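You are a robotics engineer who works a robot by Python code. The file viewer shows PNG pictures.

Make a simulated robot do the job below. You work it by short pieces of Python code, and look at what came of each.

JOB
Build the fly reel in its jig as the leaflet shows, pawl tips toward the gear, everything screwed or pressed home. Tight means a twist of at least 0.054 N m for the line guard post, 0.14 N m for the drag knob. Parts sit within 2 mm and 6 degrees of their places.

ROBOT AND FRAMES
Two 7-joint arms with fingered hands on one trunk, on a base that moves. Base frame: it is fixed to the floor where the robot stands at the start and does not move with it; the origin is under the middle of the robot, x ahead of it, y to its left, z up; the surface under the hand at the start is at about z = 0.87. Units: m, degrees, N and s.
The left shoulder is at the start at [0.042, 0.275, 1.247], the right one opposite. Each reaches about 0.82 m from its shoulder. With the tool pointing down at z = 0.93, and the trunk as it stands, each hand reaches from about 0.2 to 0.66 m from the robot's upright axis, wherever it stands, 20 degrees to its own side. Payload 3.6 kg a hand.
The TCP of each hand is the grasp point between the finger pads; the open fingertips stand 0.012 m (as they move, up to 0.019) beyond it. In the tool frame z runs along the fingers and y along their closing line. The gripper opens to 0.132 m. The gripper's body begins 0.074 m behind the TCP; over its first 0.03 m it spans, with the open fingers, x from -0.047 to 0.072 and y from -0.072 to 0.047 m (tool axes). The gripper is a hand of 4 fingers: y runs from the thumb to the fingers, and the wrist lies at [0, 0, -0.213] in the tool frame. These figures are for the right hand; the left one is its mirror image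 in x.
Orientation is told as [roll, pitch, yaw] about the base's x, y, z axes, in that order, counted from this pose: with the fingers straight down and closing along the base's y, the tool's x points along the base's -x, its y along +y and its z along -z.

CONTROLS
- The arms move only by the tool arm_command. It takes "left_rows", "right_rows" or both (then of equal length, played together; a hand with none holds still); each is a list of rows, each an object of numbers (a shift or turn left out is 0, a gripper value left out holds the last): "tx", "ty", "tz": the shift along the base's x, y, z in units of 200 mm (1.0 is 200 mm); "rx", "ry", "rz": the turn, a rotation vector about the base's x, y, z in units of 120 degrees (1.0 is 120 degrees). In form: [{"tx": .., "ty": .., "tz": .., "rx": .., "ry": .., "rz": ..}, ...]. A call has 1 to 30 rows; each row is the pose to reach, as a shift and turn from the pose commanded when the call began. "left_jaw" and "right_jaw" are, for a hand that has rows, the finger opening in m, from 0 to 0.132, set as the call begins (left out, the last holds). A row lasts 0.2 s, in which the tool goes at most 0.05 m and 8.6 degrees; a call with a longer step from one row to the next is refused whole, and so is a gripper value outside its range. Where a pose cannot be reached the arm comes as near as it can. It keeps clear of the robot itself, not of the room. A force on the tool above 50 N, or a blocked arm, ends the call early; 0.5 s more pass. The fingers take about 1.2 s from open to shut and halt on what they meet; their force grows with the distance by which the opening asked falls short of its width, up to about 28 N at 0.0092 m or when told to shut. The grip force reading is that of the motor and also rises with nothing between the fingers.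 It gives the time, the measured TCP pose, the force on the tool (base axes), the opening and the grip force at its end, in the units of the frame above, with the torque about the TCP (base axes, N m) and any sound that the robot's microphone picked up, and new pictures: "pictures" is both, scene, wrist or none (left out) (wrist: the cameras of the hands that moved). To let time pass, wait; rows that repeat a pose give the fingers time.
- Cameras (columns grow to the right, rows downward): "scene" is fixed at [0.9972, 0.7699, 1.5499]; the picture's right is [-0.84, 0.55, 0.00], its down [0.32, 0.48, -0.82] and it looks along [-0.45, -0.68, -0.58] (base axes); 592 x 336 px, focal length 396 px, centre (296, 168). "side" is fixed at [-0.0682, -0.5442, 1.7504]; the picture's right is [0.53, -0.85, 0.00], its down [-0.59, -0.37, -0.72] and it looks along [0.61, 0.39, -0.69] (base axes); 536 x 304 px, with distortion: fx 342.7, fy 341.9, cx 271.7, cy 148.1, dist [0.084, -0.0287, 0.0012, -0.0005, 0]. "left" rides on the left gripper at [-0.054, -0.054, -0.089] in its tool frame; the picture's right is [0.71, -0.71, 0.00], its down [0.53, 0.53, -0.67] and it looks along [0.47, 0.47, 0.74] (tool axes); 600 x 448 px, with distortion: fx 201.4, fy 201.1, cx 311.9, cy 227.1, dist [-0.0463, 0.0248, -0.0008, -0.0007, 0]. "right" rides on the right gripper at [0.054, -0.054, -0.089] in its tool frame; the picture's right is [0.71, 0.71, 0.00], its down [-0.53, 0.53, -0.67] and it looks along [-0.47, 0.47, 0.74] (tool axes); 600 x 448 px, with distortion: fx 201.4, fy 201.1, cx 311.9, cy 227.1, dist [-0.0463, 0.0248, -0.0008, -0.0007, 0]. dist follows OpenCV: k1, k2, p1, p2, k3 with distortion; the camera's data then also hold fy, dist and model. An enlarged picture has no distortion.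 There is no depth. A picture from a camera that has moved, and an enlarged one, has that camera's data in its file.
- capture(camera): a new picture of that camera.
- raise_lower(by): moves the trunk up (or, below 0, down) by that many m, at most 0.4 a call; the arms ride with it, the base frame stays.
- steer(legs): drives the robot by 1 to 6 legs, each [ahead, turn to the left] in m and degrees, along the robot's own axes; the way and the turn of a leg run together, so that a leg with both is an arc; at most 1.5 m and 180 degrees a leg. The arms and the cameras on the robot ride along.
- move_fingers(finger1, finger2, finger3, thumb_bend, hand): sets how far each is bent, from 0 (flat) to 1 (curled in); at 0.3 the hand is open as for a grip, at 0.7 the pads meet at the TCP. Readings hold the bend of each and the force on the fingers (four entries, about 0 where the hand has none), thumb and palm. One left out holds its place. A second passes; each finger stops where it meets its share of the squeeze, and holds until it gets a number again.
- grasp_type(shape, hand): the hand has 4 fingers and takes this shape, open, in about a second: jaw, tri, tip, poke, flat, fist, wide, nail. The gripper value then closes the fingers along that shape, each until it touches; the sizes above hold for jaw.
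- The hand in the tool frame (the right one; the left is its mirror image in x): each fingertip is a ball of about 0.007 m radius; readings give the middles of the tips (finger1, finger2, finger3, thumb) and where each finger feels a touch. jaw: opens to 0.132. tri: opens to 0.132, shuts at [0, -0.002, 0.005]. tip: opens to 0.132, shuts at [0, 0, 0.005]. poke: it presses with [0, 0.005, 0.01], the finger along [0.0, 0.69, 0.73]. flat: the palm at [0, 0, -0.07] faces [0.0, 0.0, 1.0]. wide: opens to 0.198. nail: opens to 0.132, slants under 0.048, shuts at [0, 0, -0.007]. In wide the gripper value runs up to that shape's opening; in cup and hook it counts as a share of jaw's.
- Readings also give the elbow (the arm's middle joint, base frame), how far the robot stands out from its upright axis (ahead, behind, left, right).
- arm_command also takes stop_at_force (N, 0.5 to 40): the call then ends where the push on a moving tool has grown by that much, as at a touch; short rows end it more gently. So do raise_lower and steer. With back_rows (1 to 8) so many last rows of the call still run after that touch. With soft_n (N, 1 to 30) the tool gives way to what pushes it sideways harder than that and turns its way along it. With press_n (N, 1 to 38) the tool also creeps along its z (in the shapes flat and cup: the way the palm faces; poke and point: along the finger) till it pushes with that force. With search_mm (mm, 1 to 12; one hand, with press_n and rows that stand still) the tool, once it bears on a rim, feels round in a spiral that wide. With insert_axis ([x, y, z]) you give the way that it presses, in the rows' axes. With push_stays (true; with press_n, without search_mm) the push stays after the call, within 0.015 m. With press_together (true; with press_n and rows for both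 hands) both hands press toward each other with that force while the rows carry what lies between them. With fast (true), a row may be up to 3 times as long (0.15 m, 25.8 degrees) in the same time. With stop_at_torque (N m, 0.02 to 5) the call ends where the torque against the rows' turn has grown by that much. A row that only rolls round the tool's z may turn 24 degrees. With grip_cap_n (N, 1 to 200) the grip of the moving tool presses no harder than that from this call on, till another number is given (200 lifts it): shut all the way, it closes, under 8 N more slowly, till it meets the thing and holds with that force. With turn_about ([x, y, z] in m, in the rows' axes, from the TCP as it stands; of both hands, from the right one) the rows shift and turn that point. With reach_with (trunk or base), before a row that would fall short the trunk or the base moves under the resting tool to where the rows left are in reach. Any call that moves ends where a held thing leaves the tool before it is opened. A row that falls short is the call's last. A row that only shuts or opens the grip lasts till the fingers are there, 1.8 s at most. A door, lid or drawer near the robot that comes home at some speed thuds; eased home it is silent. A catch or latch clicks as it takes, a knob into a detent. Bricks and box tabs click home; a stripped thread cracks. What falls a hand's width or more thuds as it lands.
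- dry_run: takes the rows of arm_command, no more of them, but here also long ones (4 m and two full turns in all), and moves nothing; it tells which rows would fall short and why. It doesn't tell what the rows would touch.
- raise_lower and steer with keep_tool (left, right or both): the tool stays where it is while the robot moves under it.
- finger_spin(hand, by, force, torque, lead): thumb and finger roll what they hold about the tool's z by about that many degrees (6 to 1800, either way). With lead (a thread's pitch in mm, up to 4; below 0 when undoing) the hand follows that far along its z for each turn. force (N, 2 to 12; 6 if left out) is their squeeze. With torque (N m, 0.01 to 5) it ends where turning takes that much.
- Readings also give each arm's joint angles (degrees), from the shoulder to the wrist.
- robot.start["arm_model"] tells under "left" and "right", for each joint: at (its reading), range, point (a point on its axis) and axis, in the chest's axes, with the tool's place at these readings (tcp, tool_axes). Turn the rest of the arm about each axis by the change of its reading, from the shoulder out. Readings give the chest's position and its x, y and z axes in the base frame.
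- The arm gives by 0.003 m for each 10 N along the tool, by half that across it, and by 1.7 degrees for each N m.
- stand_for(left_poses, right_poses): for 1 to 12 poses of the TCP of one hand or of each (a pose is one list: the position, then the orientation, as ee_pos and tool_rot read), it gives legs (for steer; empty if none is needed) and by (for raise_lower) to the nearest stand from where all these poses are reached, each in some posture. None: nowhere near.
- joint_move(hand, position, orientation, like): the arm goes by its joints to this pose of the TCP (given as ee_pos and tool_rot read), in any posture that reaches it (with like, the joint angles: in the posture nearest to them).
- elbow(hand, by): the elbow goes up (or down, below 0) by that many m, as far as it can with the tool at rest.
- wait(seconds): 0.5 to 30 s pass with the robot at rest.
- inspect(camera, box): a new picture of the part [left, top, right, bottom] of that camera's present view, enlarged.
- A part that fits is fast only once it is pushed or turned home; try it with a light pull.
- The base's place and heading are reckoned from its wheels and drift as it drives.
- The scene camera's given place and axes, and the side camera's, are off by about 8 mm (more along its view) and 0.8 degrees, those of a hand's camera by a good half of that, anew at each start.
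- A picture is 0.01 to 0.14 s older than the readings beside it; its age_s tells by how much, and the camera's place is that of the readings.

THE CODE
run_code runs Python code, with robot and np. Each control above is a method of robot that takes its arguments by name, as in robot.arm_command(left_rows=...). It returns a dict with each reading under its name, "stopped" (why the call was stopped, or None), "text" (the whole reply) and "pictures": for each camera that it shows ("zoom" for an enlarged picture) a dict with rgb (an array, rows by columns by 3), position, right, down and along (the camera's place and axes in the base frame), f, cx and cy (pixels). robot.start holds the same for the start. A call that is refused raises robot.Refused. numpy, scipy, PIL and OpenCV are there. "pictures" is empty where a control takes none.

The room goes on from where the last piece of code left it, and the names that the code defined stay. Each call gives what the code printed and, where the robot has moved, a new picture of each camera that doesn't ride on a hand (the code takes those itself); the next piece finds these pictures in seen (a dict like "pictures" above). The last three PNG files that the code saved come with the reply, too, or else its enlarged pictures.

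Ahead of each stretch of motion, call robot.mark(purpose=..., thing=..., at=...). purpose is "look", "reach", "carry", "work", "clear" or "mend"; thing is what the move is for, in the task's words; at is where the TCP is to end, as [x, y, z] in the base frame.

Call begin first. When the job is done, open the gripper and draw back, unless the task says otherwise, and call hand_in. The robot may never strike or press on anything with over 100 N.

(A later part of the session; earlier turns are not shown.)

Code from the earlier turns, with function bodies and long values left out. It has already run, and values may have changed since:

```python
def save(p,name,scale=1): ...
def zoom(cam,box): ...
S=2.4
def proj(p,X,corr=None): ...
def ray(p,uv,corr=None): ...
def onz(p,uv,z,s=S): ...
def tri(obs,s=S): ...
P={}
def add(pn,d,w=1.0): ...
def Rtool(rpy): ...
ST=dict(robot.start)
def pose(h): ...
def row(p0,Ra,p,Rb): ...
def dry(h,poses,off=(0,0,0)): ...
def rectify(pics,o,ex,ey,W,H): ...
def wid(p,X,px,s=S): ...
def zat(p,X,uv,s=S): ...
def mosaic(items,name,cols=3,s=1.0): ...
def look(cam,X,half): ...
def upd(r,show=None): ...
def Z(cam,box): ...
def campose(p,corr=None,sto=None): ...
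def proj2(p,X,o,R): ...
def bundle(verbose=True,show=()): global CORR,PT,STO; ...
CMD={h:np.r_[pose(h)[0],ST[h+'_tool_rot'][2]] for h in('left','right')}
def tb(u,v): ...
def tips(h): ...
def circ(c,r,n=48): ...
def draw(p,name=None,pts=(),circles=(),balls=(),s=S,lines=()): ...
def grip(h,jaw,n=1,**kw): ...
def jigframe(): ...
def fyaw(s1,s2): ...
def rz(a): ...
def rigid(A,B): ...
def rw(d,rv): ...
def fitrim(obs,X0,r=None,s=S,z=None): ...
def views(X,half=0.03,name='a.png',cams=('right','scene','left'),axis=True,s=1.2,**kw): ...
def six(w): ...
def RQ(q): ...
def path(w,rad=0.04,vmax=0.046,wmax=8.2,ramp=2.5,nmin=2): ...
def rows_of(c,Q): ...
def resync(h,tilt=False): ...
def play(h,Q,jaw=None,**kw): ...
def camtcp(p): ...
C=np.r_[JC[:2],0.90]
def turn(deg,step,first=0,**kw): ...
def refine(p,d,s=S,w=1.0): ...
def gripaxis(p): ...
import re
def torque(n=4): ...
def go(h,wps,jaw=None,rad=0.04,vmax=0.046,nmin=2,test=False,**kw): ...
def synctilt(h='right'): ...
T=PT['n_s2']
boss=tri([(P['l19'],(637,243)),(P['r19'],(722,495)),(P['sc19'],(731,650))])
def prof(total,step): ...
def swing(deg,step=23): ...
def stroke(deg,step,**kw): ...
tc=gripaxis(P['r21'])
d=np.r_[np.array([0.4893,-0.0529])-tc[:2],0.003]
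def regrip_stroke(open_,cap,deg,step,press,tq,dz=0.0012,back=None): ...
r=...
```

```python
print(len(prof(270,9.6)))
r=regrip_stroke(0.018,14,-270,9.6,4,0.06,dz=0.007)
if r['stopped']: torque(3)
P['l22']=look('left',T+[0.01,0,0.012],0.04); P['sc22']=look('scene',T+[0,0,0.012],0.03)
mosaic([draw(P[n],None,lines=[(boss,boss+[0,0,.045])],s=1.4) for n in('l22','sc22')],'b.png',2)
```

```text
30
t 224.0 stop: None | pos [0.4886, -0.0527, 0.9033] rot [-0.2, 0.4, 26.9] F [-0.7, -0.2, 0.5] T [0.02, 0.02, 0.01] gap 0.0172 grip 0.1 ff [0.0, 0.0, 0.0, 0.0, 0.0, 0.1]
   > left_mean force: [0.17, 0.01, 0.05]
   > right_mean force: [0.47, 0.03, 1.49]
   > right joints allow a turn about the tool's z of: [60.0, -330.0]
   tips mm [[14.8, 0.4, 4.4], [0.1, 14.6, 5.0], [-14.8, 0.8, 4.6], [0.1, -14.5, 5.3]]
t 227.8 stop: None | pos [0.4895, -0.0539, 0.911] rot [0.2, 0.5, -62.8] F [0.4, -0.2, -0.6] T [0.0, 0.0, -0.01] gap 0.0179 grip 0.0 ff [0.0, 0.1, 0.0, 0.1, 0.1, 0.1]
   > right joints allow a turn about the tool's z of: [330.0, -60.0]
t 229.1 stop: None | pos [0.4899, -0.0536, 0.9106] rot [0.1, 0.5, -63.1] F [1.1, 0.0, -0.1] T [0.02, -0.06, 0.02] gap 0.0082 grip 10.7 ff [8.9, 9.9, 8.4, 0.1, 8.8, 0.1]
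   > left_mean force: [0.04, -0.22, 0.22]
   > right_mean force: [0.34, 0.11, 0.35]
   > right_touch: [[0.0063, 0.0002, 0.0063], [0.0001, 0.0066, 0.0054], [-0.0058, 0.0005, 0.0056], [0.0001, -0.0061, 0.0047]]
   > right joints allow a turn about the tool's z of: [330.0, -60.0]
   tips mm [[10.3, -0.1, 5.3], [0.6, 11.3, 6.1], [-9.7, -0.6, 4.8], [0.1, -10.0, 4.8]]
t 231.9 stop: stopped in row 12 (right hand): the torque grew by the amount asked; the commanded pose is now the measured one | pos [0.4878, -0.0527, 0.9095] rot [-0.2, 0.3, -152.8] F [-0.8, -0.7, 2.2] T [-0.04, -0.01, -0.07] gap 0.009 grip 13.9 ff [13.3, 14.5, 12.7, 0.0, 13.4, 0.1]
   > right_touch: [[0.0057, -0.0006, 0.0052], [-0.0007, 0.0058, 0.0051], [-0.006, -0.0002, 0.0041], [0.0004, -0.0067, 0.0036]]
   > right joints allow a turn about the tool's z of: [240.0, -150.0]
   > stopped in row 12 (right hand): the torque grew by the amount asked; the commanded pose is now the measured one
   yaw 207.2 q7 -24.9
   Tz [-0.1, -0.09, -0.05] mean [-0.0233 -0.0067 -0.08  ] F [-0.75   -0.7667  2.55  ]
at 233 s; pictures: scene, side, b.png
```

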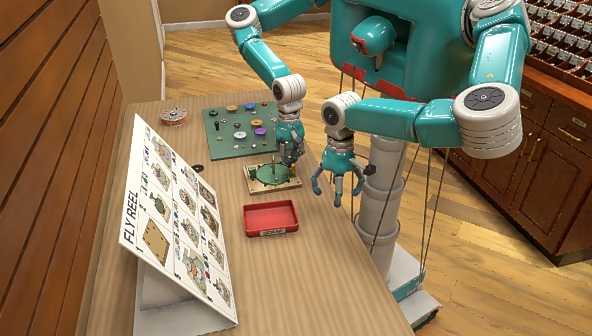

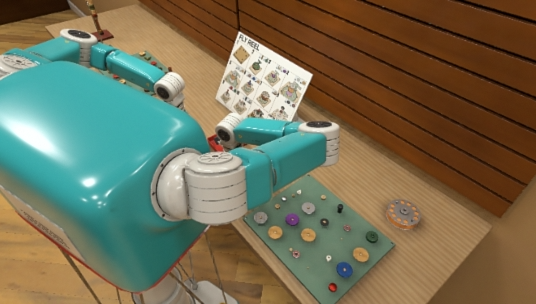

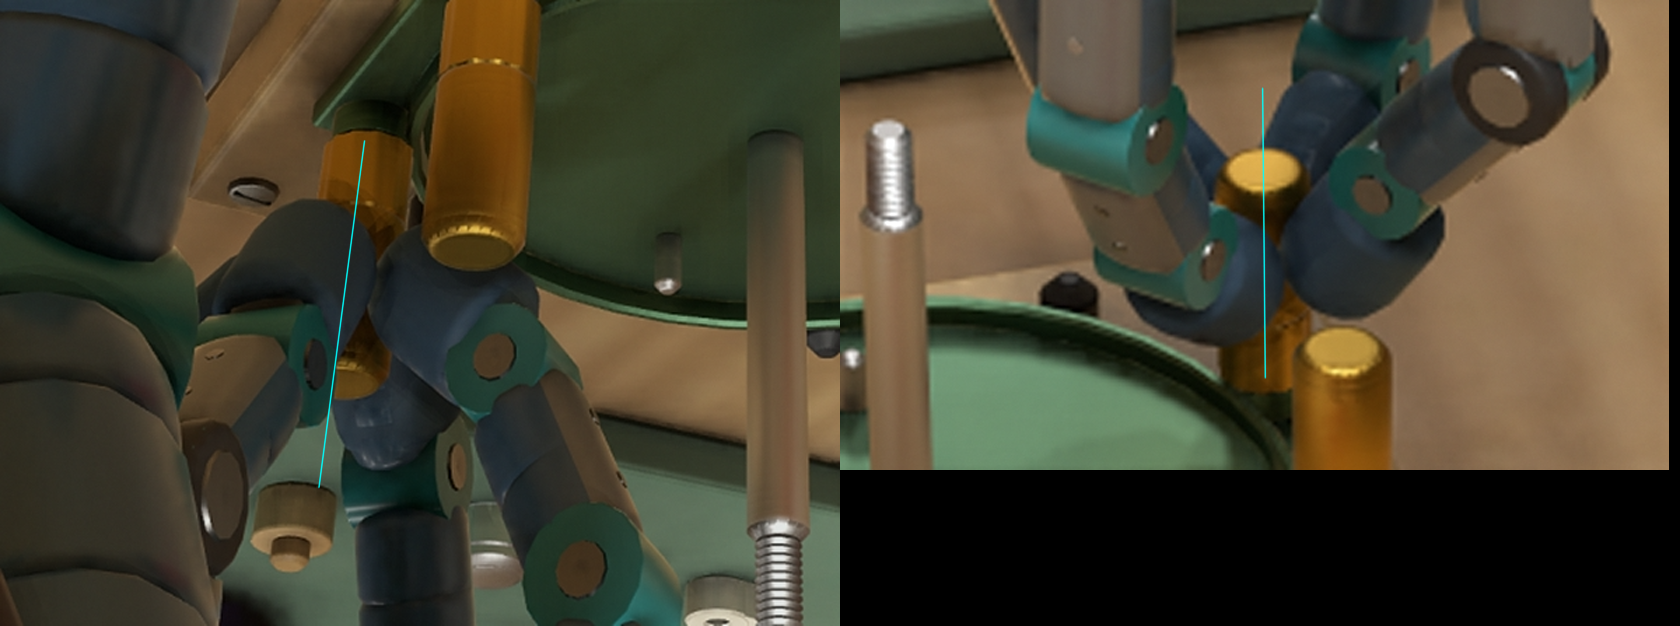

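```python
r=turn(-28,3.5,press_n=4,stop_at_torque=0.15)
t1=torque(2)
```

```text
t 236.0 stop: stopped in row 7 (right hand): the torque grew by the amount asked; the commanded pose is now the measured one | pos [0.4877, -0.0526, 0.9093] rot [-0.3, 0.3, -171.8] F [-1.4, -0.2, 4.1] T [0.01, 0.0, 0.14] gap 0.0094 grip 13.8 ff [12.8, 13.7, 12.7, 0.0, 13.4, 0.0]
   > right_touch: [[0.0065, -0.0002, 0.0046], [0.0001, 0.0063, 0.0052], [-0.0069, -0.0002, 0.0044], [-0.0004, -0.0062, 0.0041]]
   > right joints allow a turn about the tool's z of: [220.0, -170.0]
   > stopped in row 7 (right hand): the torque grew by the amount asked; the commanded pose is now the measured one
   yaw 188.2 q7 -6.7
   Tz [0.15, 0.11] mean [-0.015 -0.025  0.13 ] F [-0.29 -0.13  3.14]
at 237 s; pictures: scene, side
```

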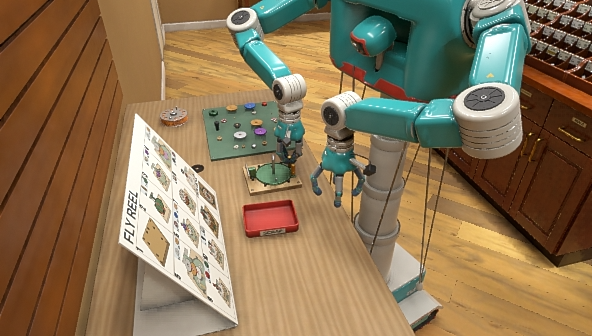

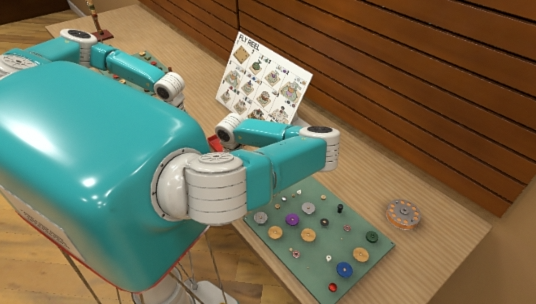

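```python
ZOFF=0.0013
robot.mark(purpose='clear',thing='second line guard post',at=[0.489,-0.053,0.935])
grip('right',0.019,grip_cap_n=200)
resync('right'); synctilt(); c=CMD['right'].copy(); X=PT['gear']
go('right',[c+[0,0,0.022,0,0,0]],vmax=0.02)
robot.mark(purpose='reach',thing='gear',at=[float(X[0]),float(X[1]),0.886])
go('right',[[c[0]-0.005,c[1]-0.04,0.945,175],[X[0],X[1],0.94,118],[X[0],X[1],0.912,118]],rad=0.025,jaw=0.056)
P['r23']=look('right',X,0.11); draw(P['r23'],'a.png',pts=[PT[k] for k in('gear','steel1','steel2','cork1','cork2','black','cw','mA','bear1','pawl2')])
P['l23']=look('left',C,0.065); draw(P['l23'],'b.png')
P['sc23']=look('scene',C+[0,0,0.005],0.055); draw(P['sc23'],'c.png');
```

```text
t 238.3 stop: None | pos [0.4886, -0.0535, 0.908] rot [-0.3, 0.3, -171.9] F [0.2, 0.9, 0.0] T [0.01, 0.0, 0.0] gap 0.0187 grip 0.1 ff [0.0, 0.0, 0.0, 0.0, 0.0, 0.1]
   > left_mean force: [0.03, 0.25, -0.09]
   > right_mean force: [-0.28, 0.09, 1.42]
   > right joints allow a turn about the tool's z of: [220.0, -170.0]
   tips mm [[15.9, 0.0, 5.2], [0.4, 16.1, 4.3], [-14.4, 0.4, 5.0], [0.8, -15.6, 5.1]]
t 239.6 stop: None | pos [0.4889, -0.053, 0.9317] rot [-0.3, 0.3, -171.9] F [0.1, 0.3, -0.2] T [-0.02, 0.03, 0.0] gap 0.0194 grip 0.2 ff [0.1, 0.0, 0.0, 0.1, 0.1, 0.1]
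   > right joints allow a turn about the tool's z of: [210.0, -170.0]
   meas-cmd mm [0.3 0.5 1.7] q [68.0, 26.4, -86.1, 103.2, -112.4, 77.5, -5.6]
t 242.4 stop: None | pos [0.463, -0.2793, 0.9124] rot [0.0, 0.0, 118.1] F [-0.5, 0.1, 0.7] T [-0.01, 0.02, -0.03] gap 0.0558 grip 0.1 ff [0.0, 0.0, 0.1, 0.1, 0.0, 0.0]
   > right joints allow a turn about the tool's z of: [170.0, -250.0]
   meas-cmd mm [-1.3 -0.4  0.4] q [48.4, 64.2, -78.7, 122.0, -118.8, 71.4, 43.7]
at 242 s; pictures: scene, side, a.png, b.png, c.png
```

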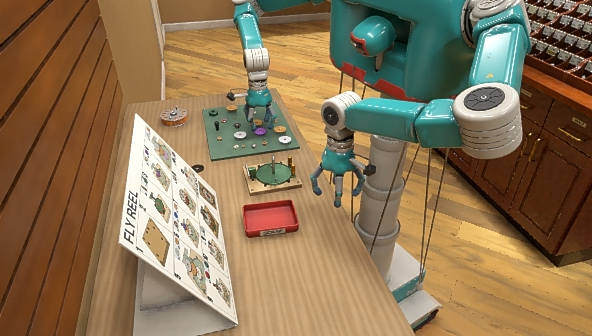

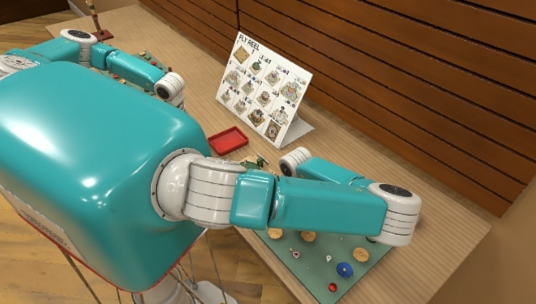

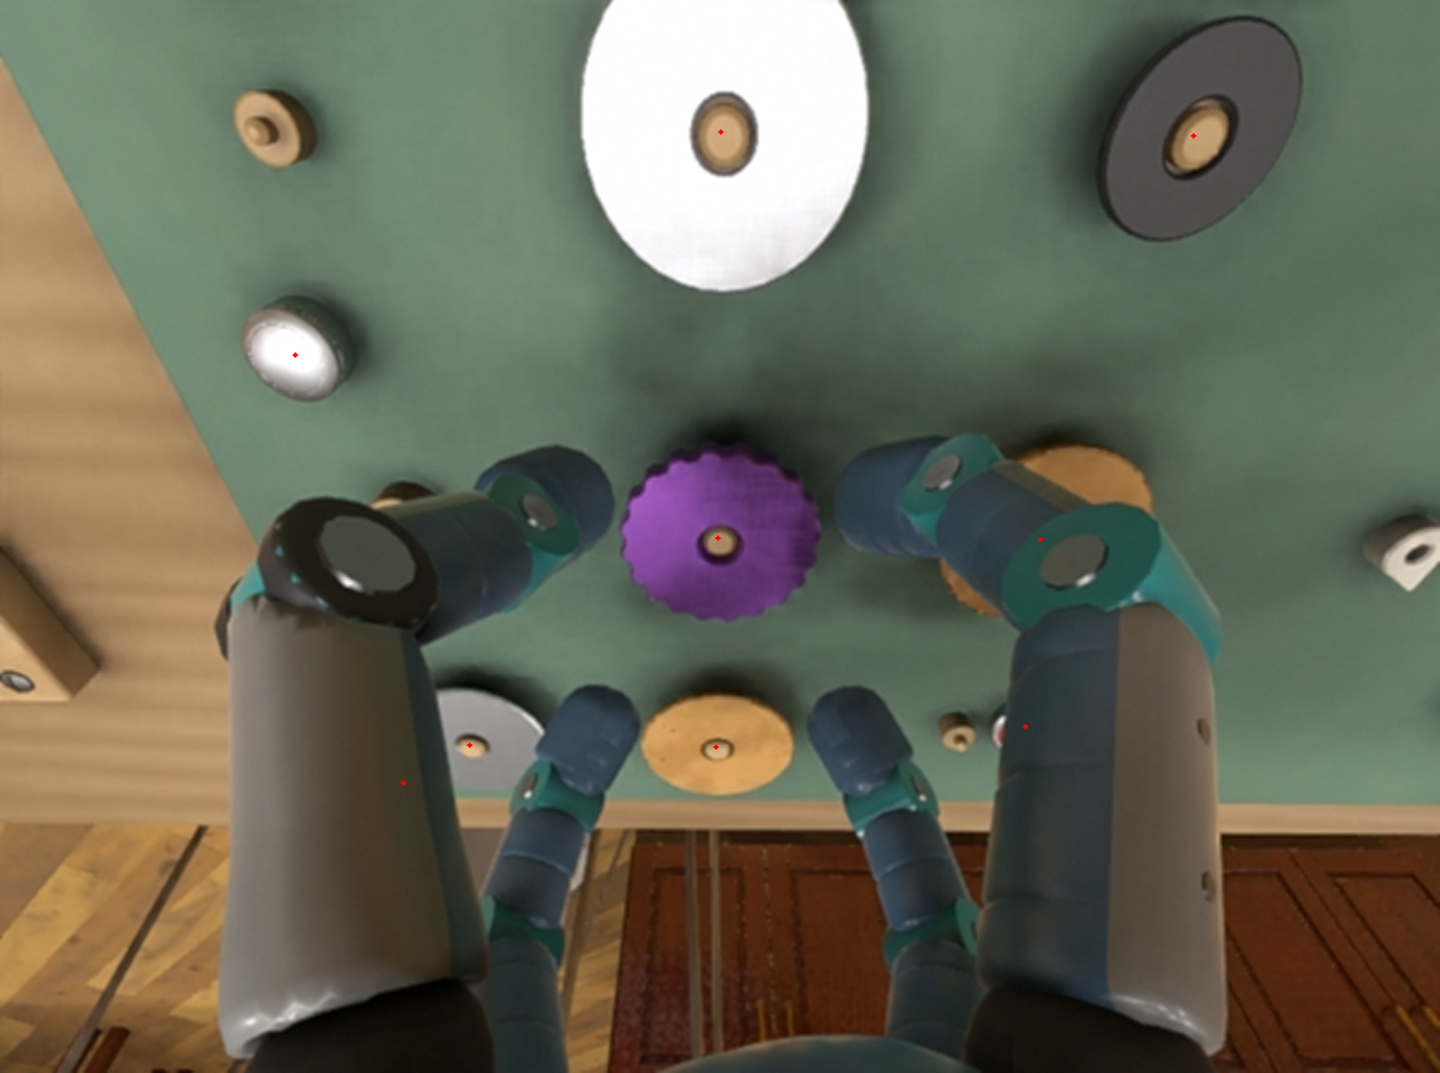

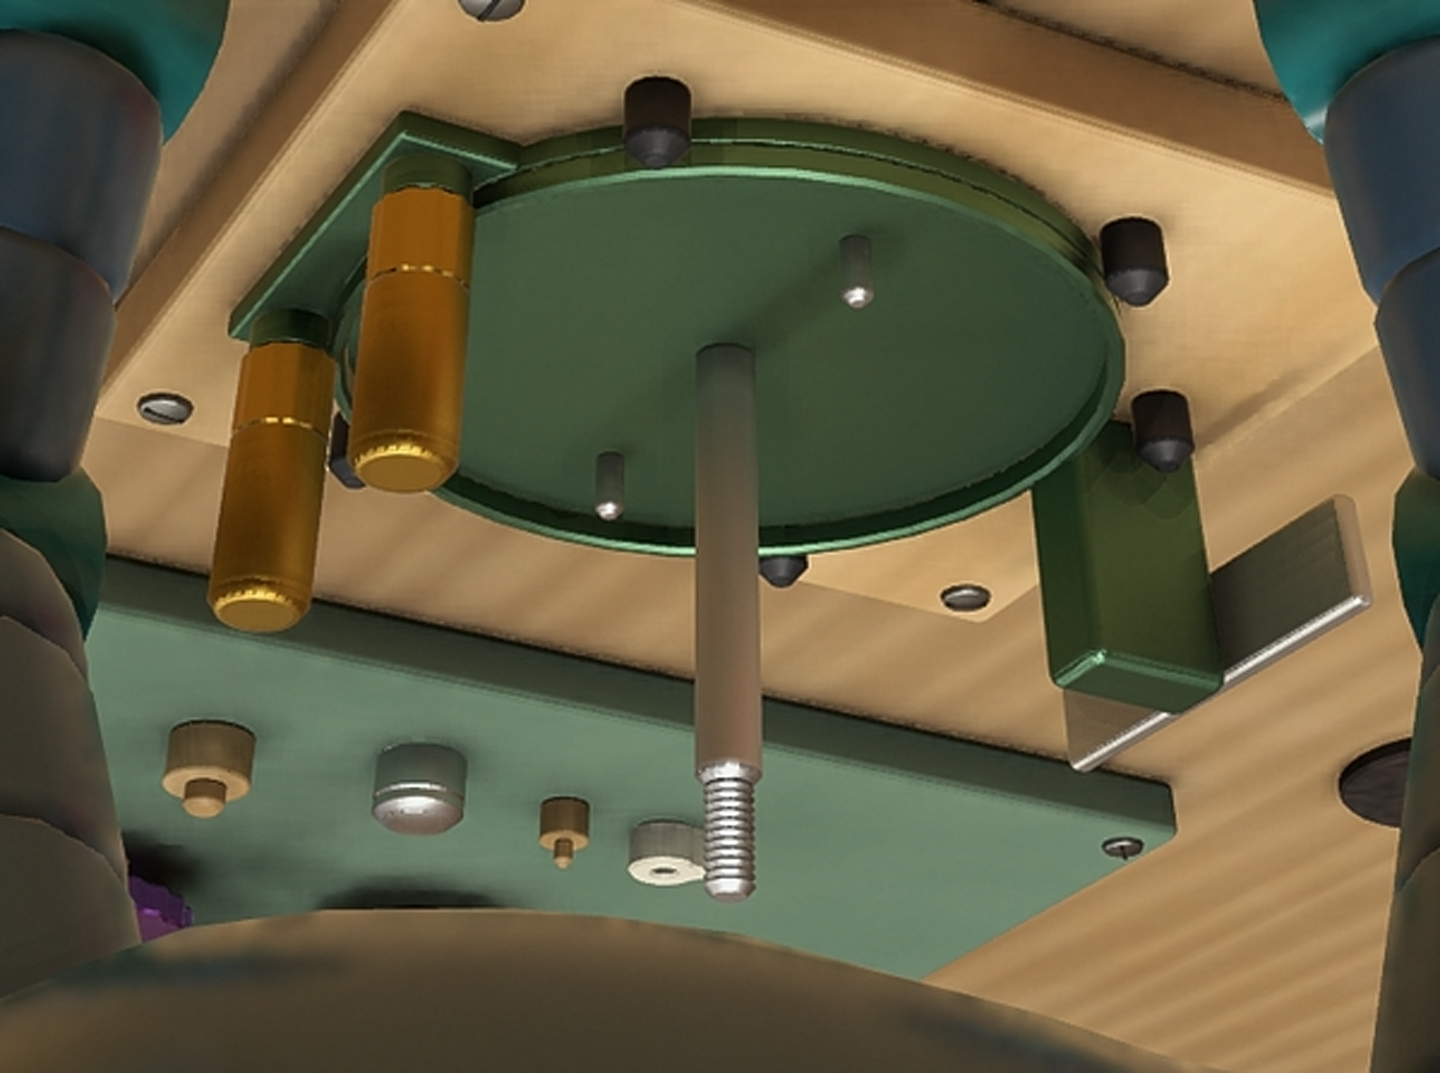

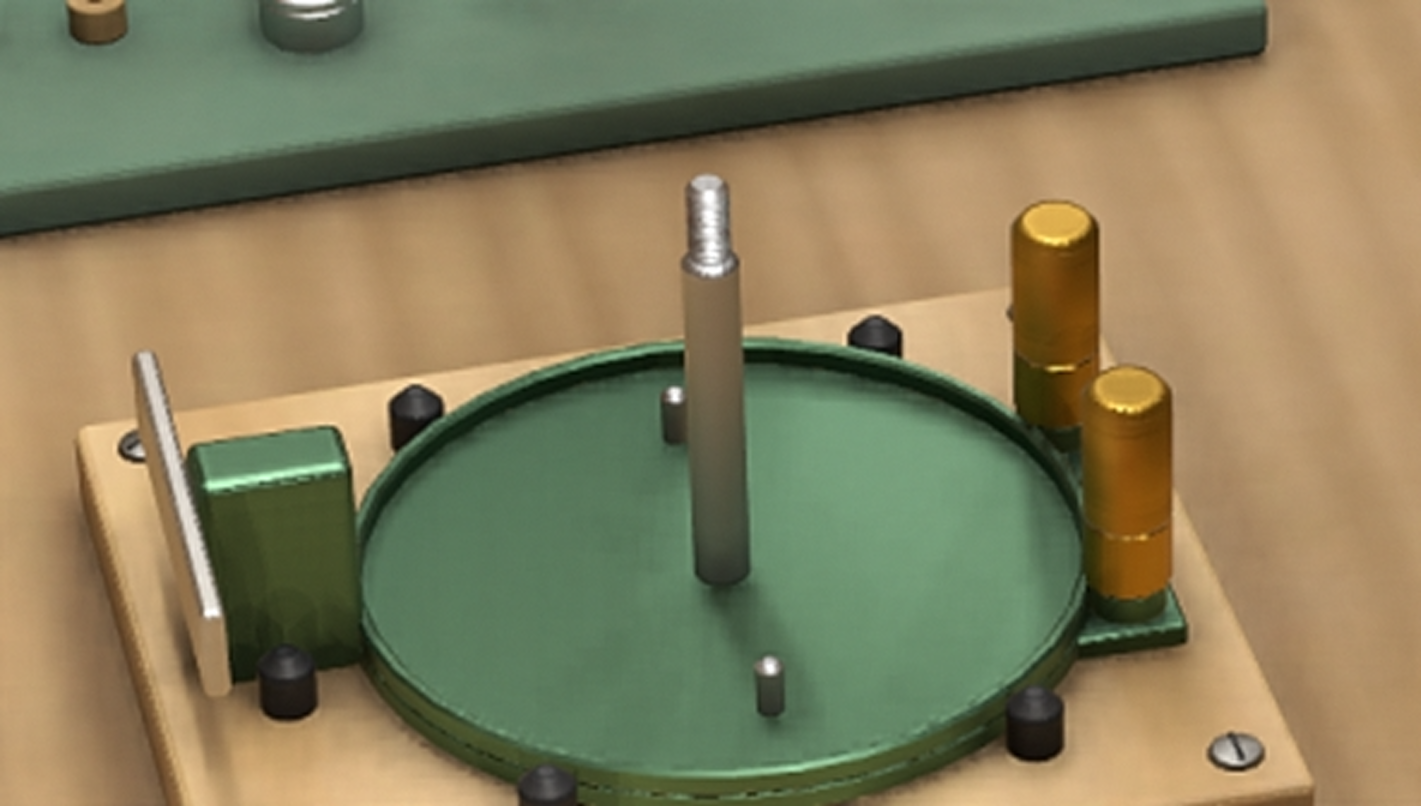

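```python
refine(P['l23'],dict(J1=(165,409),J4=(965,597),mB=(1122,847),pawl2=(663,870)))
pa=look('left',[0.5028,-0.0135,0.883],0.011); pb=look('left',[0.4895,-0.053,0.883],0.011); print(pa['f'])
mosaic([pa,pb],'a.png',2,1.5)
for n,a,b in(('post L',(402,470),(1127,388)),('post R',(256,611),(1055,222)),('sp',(729,895),(707,182)),('pw1',(857,299),(769,661)),('pw2',(608,512),(674,391))):
    print(n,tri([(P['l23'],a),(P['sc23'],b)]))
```

```text
refine [-0.75  0.07  0.24] [-0.    0.01 -0.03] res {'J1': 0.5, 'J4': 0.5, 'mB': 0.2, 'pawl2': 0.2}
2826.5
post L [ 0.5027 -0.0125  0.9139]
post R [ 0.4891 -0.0526  0.9137]
sp [ 0.5456 -0.0496  0.9415]
pw1 [ 0.5561 -0.0184  0.8857]
pw2 [ 0.535  -0.0808  0.8857]
at 242 s; pictures: a.png
```

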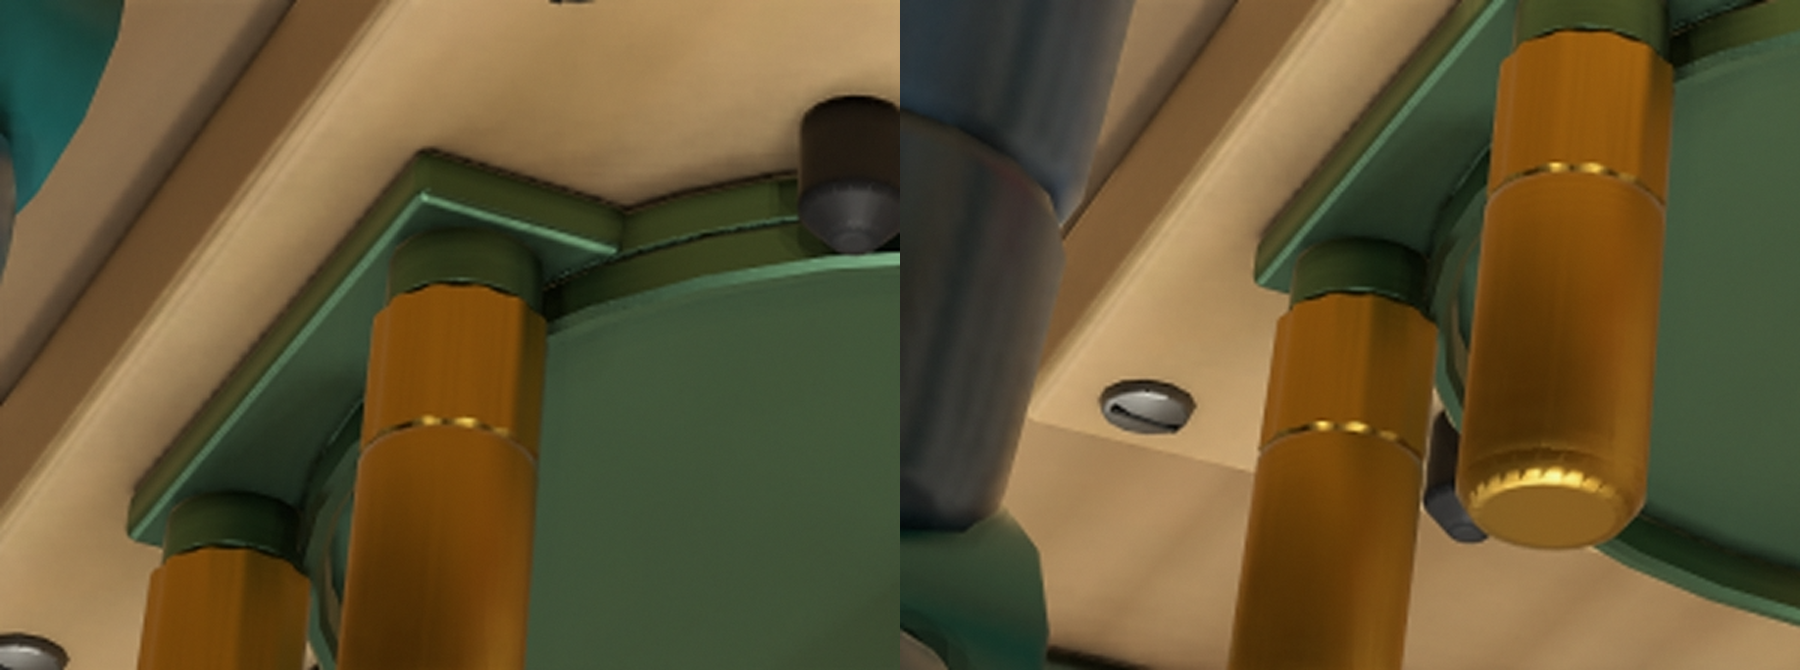

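```python
add('r23',dict(steel2=(724,133),black=(1199,137),gear=(719,541),cork1=(717,750),steel1=(471,747),J1=(17,681),pawl1=(1418,553)))
bundle(False)
tc=gripaxis(P['r23']); print(tc,PT['gear'],PT['mA'],pose('right')[0],CMD['right'])
SP=np.array([0.5456,-0.0497,0.9415])
CMD['right'][:3]=(2*tc+pose('right')[0])/3; X=PT['gear']
r=go('right',[[X[0],X[1],0.90,118],[X[0],X[1],0.8862,118]],vmax=0.014,stop_at_force=3)
assert not r['stopped']
grip('right',0.0,grip_cap_n=10)
ps=views(X,0.035,cams=('right','scene'),s=1.5)
```

```text
[ 0.4624 -0.2795  0.913 ] [ 0.4643 -0.2788  0.8818] [ 0.399  -0.1537  0.8705] [ 0.463  -0.2793  0.9124] [  0.4643  -0.2789   0.912  118.       0.       0.    ]
t 244.2 stop: None | pos [0.4667, -0.2776, 0.886] rot [0.1, 0.0, 118.1] F [0.0, 0.3, -0.3] T [-0.02, 0.01, 0.04] gap 0.0558 grip 0.0 ff [0.0, 0.1, 0.0, 0.0, 0.0, 0.1]
   > right joints allow a turn about the tool's z of: [180.0, -250.0]
   meas-cmd mm [ 2.4  1.2 -0.2] q [46.2, 61.5, -79.8, 117.8, -121.4, 69.3, 42.7]
t 245.5 stop: None | pos [0.4668, -0.2777, 0.8862] rot [0.0, 0.0, 118.1] F [-0.5, 0.0, 0.1] T [-0.02, 0.0, -0.01] gap 0.0384 grip 10.2 ff [7.6, 7.0, 6.9, 0.0, 6.6, 0.0]
   > left_mean force: [-0.07, 0.37, -0.02]
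   > right_mean force: [0.03, 0.06, 0.25]
   > right_touch: [[0.0201, 0.0014, 0.004], [0.001, 0.0217, 0.0042], [-0.0217, -0.0016, 0.0051], [-0.0006, -0.0191, 0.0048]]
   > right joints allow a turn about the tool's z of: [180.0, -250.0]
   tips mm [[24.4, 0.5, 4.6], [0.6, 27.7, 4.5], [-25.4, 0.3, 4.8], [0.4, -24.8, 4.6]]
at 246 s; pictures: scene, side, a.png
```

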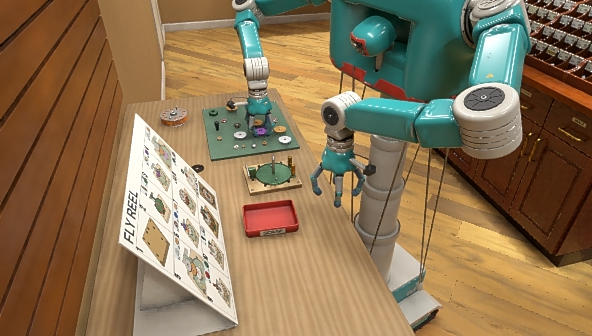

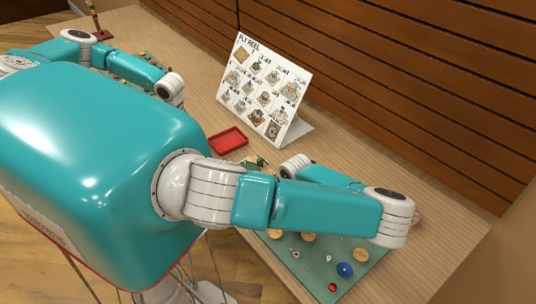

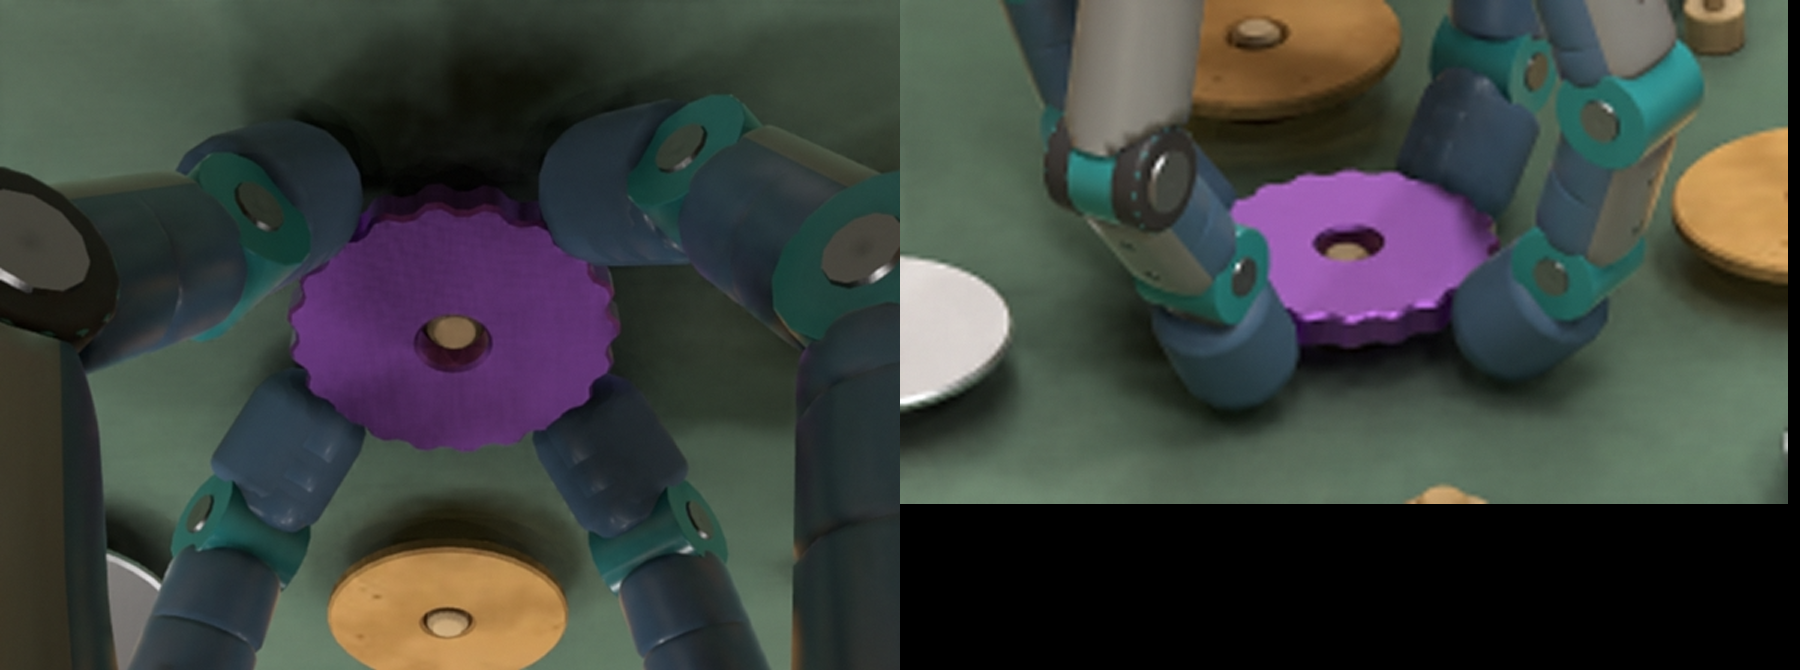

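```python
def path(w,rad=0.04,vmax=0.046,wmax=8.2,ramp=2.0,nmin=2,head=0.0,tail=0.0):
    w=[six(a) for a in w]; pts=[w[0]]
    for i in range(1,len(w)-1):
        a,b,c=w[i-1],w[i],w[i+1]; la=np.linalg.norm((b-a)[:3])+1e-9; lc=np.linalg.norm((c-b)[:3])+1e-9
        A=b+(a-b)*min(rad/la,0.5); C=b+(c-b)*min(rad/lc,0.5)
        pts+=[(1-t)**2*A+2*t*(1-t)*b+t*t*C for t in np.linspace(0,1,12)]
    pts.append(w[-1]); pts=np.array(pts)
    pts=np.concatenate([np.linspace(a,b,20,endpoint=False) for a,b in zip(pts[:-1],pts[1:])]+[pts[-1:]])
    d=np.diff(pts,axis=0); dl=np.linalg.norm(d[:,:3],axis=1); L=np.cumsum(dl)-dl/2; v=np.full(len(d),vmax)
    if tail: v=np.minimum(v,tail+0.55*(dl.sum()-L))
    if head: v=np.minimum(v,head+0.7*L)
    m=np.r_[0,np.cumsum(np.maximum(dl/v,np.linalg.norm(d[:,3:],axis=1)/wmax)+1e-9)]
    n=nmin
    while True:
        k=np.arange(n)+0.5; v=np.minimum(1,np.minimum(k/(ramp if not head else 0.5),(n-k)/(ramp*1.3 if not tail else 0.8)))
        if v.sum()>=m[-1]: break
        n+=1
    s=np.cumsum(v)/v.sum()*m[-1]
    return np.array([np.interp(s,m,pts[:,j]) for j in range(6)]).T
def go(h,wps,jaw=None,rad=0.04,vmax=0.046,nmin=2,test=False,head=0.0,tail=0.0,**kw):
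    Q=path([CMD[h]]+list(wps),rad,vmax,nmin=nmin,head=head,tail=tail)
    idx=np.unique(np.linspace(0,len(Q)-1,min(30,len(Q))).round().astype(int))
    d=robot.dry_run(**{h+'_rows':rows_of(CMD[h],Q[idx])})['text']
    if test: print(len(Q),d.split('\n')[0]); return
    if 'every row is in reach' not in d: raise RuntimeError(d)
    return play(h,Q,jaw,**kw)
def held_off():
    t=np.array(ST['right_fingertips']); return pose('right')[1]@np.array([(t[0,0]+t[2,0])/2,(t[1,1]+t[3,1])/2,0])
CMD['right'][:3]=[0.4663,-0.2778,0.8861]
c=CMD['right'].copy(); o=held_off()*0.7; print(o)
robot.mark(purpose='carry',thing='gear',at=[float(SP[0]),float(SP[1]),0.888])
go('right',[[c[0],c[1],0.915,118],[c[0]+0.02,c[1]+0.06,0.972,118],[SP[0]-o[0],SP[1]-o[1],0.972,118],[SP[0]-o[0],SP[1]-o[1],0.954,118]],rad=0.03,head=0.005,tail=0.003)
def hoverviews(X,half=0.04):
    global PR,PS,PL
    PR=look('right',X-[0,0,0.012],half*1.3); PS=look('scene',X-[0,0,0.008],half); PL=look('left',X-[0,0,0.02],half*1.3)
    save(PR,'a.png',S); save(PS,'b.png',S)
hoverviews(SP+[0,0,0.005])
```

```text
[-0.0011 -0.0002  0.    ]
t 248.5 stop: None | pos [0.5455, -0.0504, 0.9529] rot [0.1, 0.0, 118.1] F [-0.3, 0.3, -0.4] T [-0.02, 0.02, -0.03] gap 0.0385 grip 9.8 ff [8.4, 8.2, 8.0, 0.0, 8.2, 0.1]
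   > right_touch: [[0.0198, 0.0008, 0.0049], [0.0005, 0.0223, 0.0049], [-0.0208, -0.0011, 0.005], [-0.001, -0.0191, 0.0046]]
   > right joints allow a turn about the tool's z of: [140.0, -230.0]
   meas-cmd mm [-1.2 -0.9 -1.1] q [65.9, 24.1, -76.0, 92.1, -111.0, 83.9, 51.9]
at 248 s; pictures: scene, side, a.png, b.png
```

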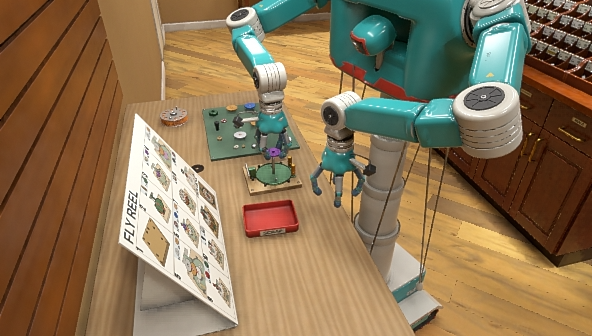

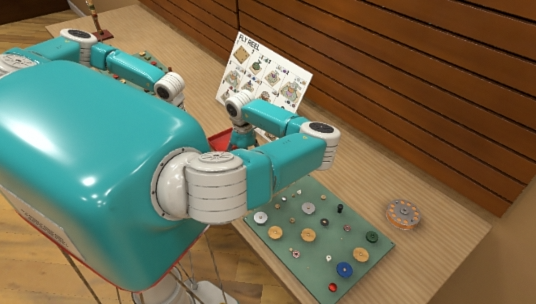

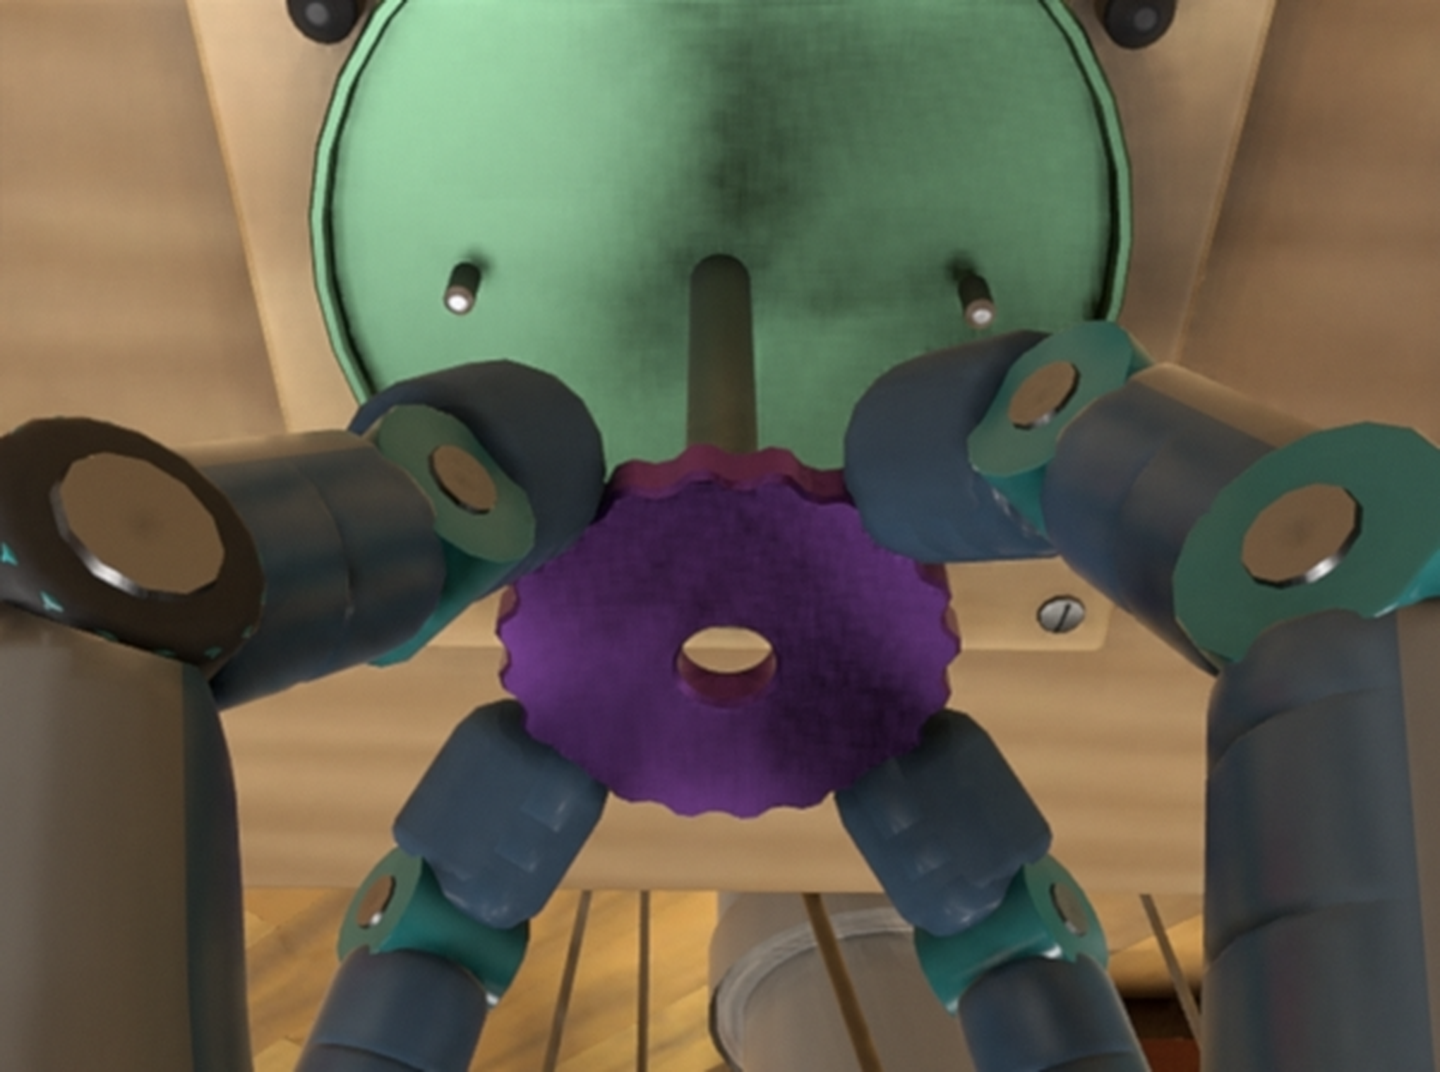

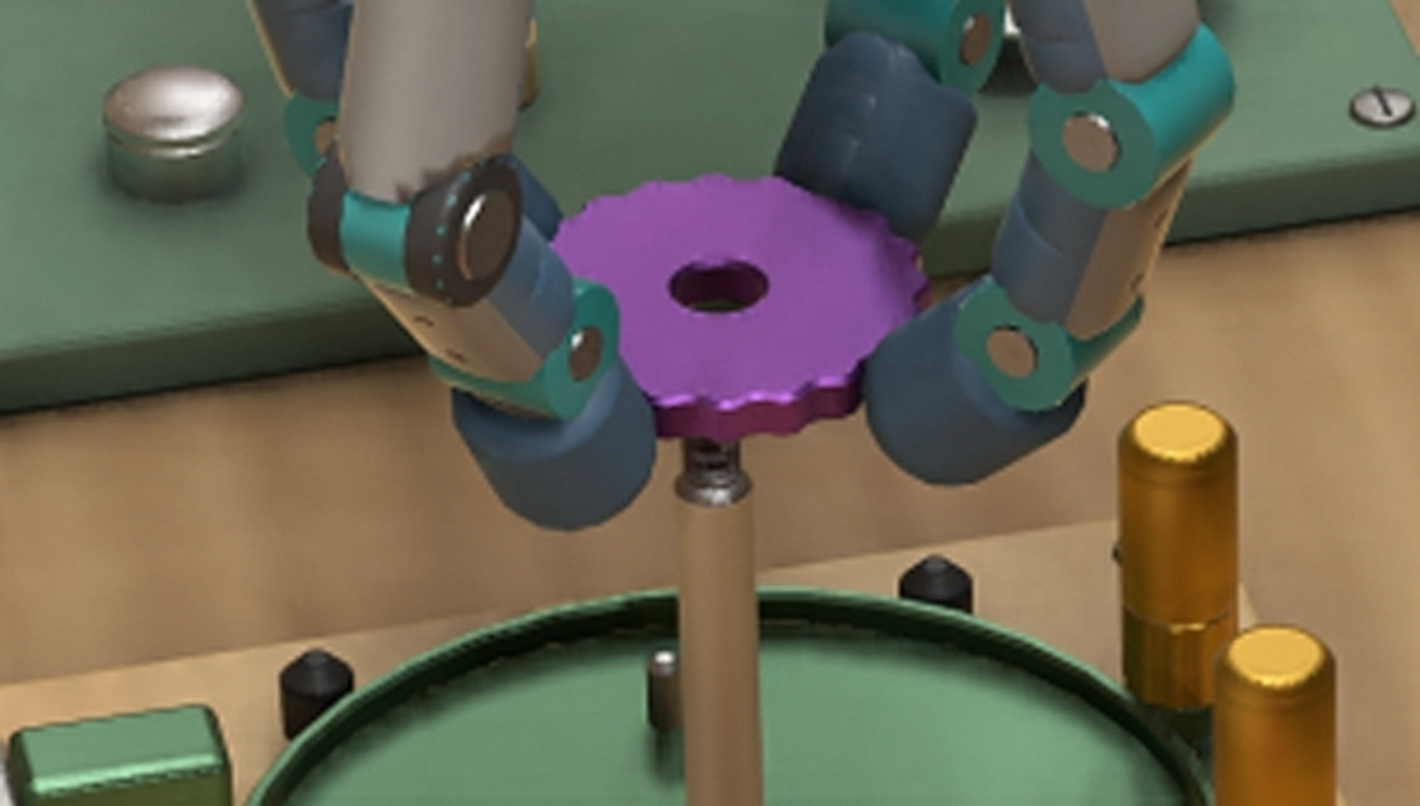

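```python
def axis_xy(obs,zs=None):
    "vertical axis from lateral pixel positions in several views: obs=[(pic,(u,v)),...]"
    A=[];b=[]
    for p,uv in obs:
        o,d=ray(p,np.array(uv)/S); n=np.array([-d[1],d[0]]); n/=np.linalg.norm(n); A.append(n); b.append(n@o[:2])
    x,res,*_=np.linalg.lstsq(np.array(A),np.array(b),rcond=None); return x,(np.array(A)@x-b)*1000
refine(PR,dict(J1=(1061,613),p3=(316,13),p6=(1143,18)))
H=tri([(PR,(727,668)),(PS,(718,286))]); sx,e=axis_xy([(PR,(720,280)),(PR,(722,440)),(PS,(724,800)),(PS,(713,487))])
print(H,sx,e,(sx-H[:2])*1000,gripaxis(PR))
print(onz(PR,(458,301),0.8857),onz(PR,(981,315),0.8857))
```

```text
refine [ 0.41 -0.09  0.09] [-0.01  0.01 -0.02] res {'J1': 1.1, 'p3': 0.5, 'p6': 0.4}
[ 0.544  -0.0499  0.9517] [ 0.5455 -0.0501] [ 0.0089 -0.0089 -0.0482  0.0482] [ 1.4273 -0.2077] [ 0.5457 -0.0501  0.9534]
[ 0.5563 -0.019   0.8857] [ 0.5351 -0.0813  0.8857]
at 248 s; pictures: none, as the robot has not moved
```

```python
def slide(d,zend,fz=4,v=0.012):
    c=CMD['right'].copy(); c[:2]+=d; Q=[c+[0,0,-0.001,0,0,0],c+[0,0,-0.004,0,0,0]]
    z=c[2]-0.004
    zs=np.linspace(z,zend,max(2,int(np.ceil((z-zend)/0.005))+1))[1:]
    Q+=[np.r_[c[:2],zz,c[3:]] for zz in zs]
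    return play('right',np.array(Q),stop_at_force=fz)
r=slide([0.0014,-0.0002],0.8932)
ps=views(np.r_[SP[:2],0.888],0.04,cams=('right','left'),s=1.5)
```

```text
t 251.8 stop: None | pos [0.5476, -0.0494, 0.8936] rot [0.0, 0.0, 118.2] F [-0.3, 0.6, 0.1] T [0.01, -0.01, 0.02] gap 0.0385 grip 10.5 ff [8.3, 8.4, 9.3, 0.1, 9.0, 0.1]
   > right_touch: [[0.0215, 0.0009, 0.0051], [0.0009, 0.022, 0.0035], [-0.0208, -0.0018, 0.0034], [-0.0006, -0.0191, 0.0051]]
   > right joints allow a turn about the tool's z of: [150.0, -220.0]
   meas-cmd mm [-0.5  0.3  0.4] q [61.7, 20.8, -79.7, 84.5, -115.2, 78.0, 48.6]
at 252 s; pictures: scene, side, a.png
```

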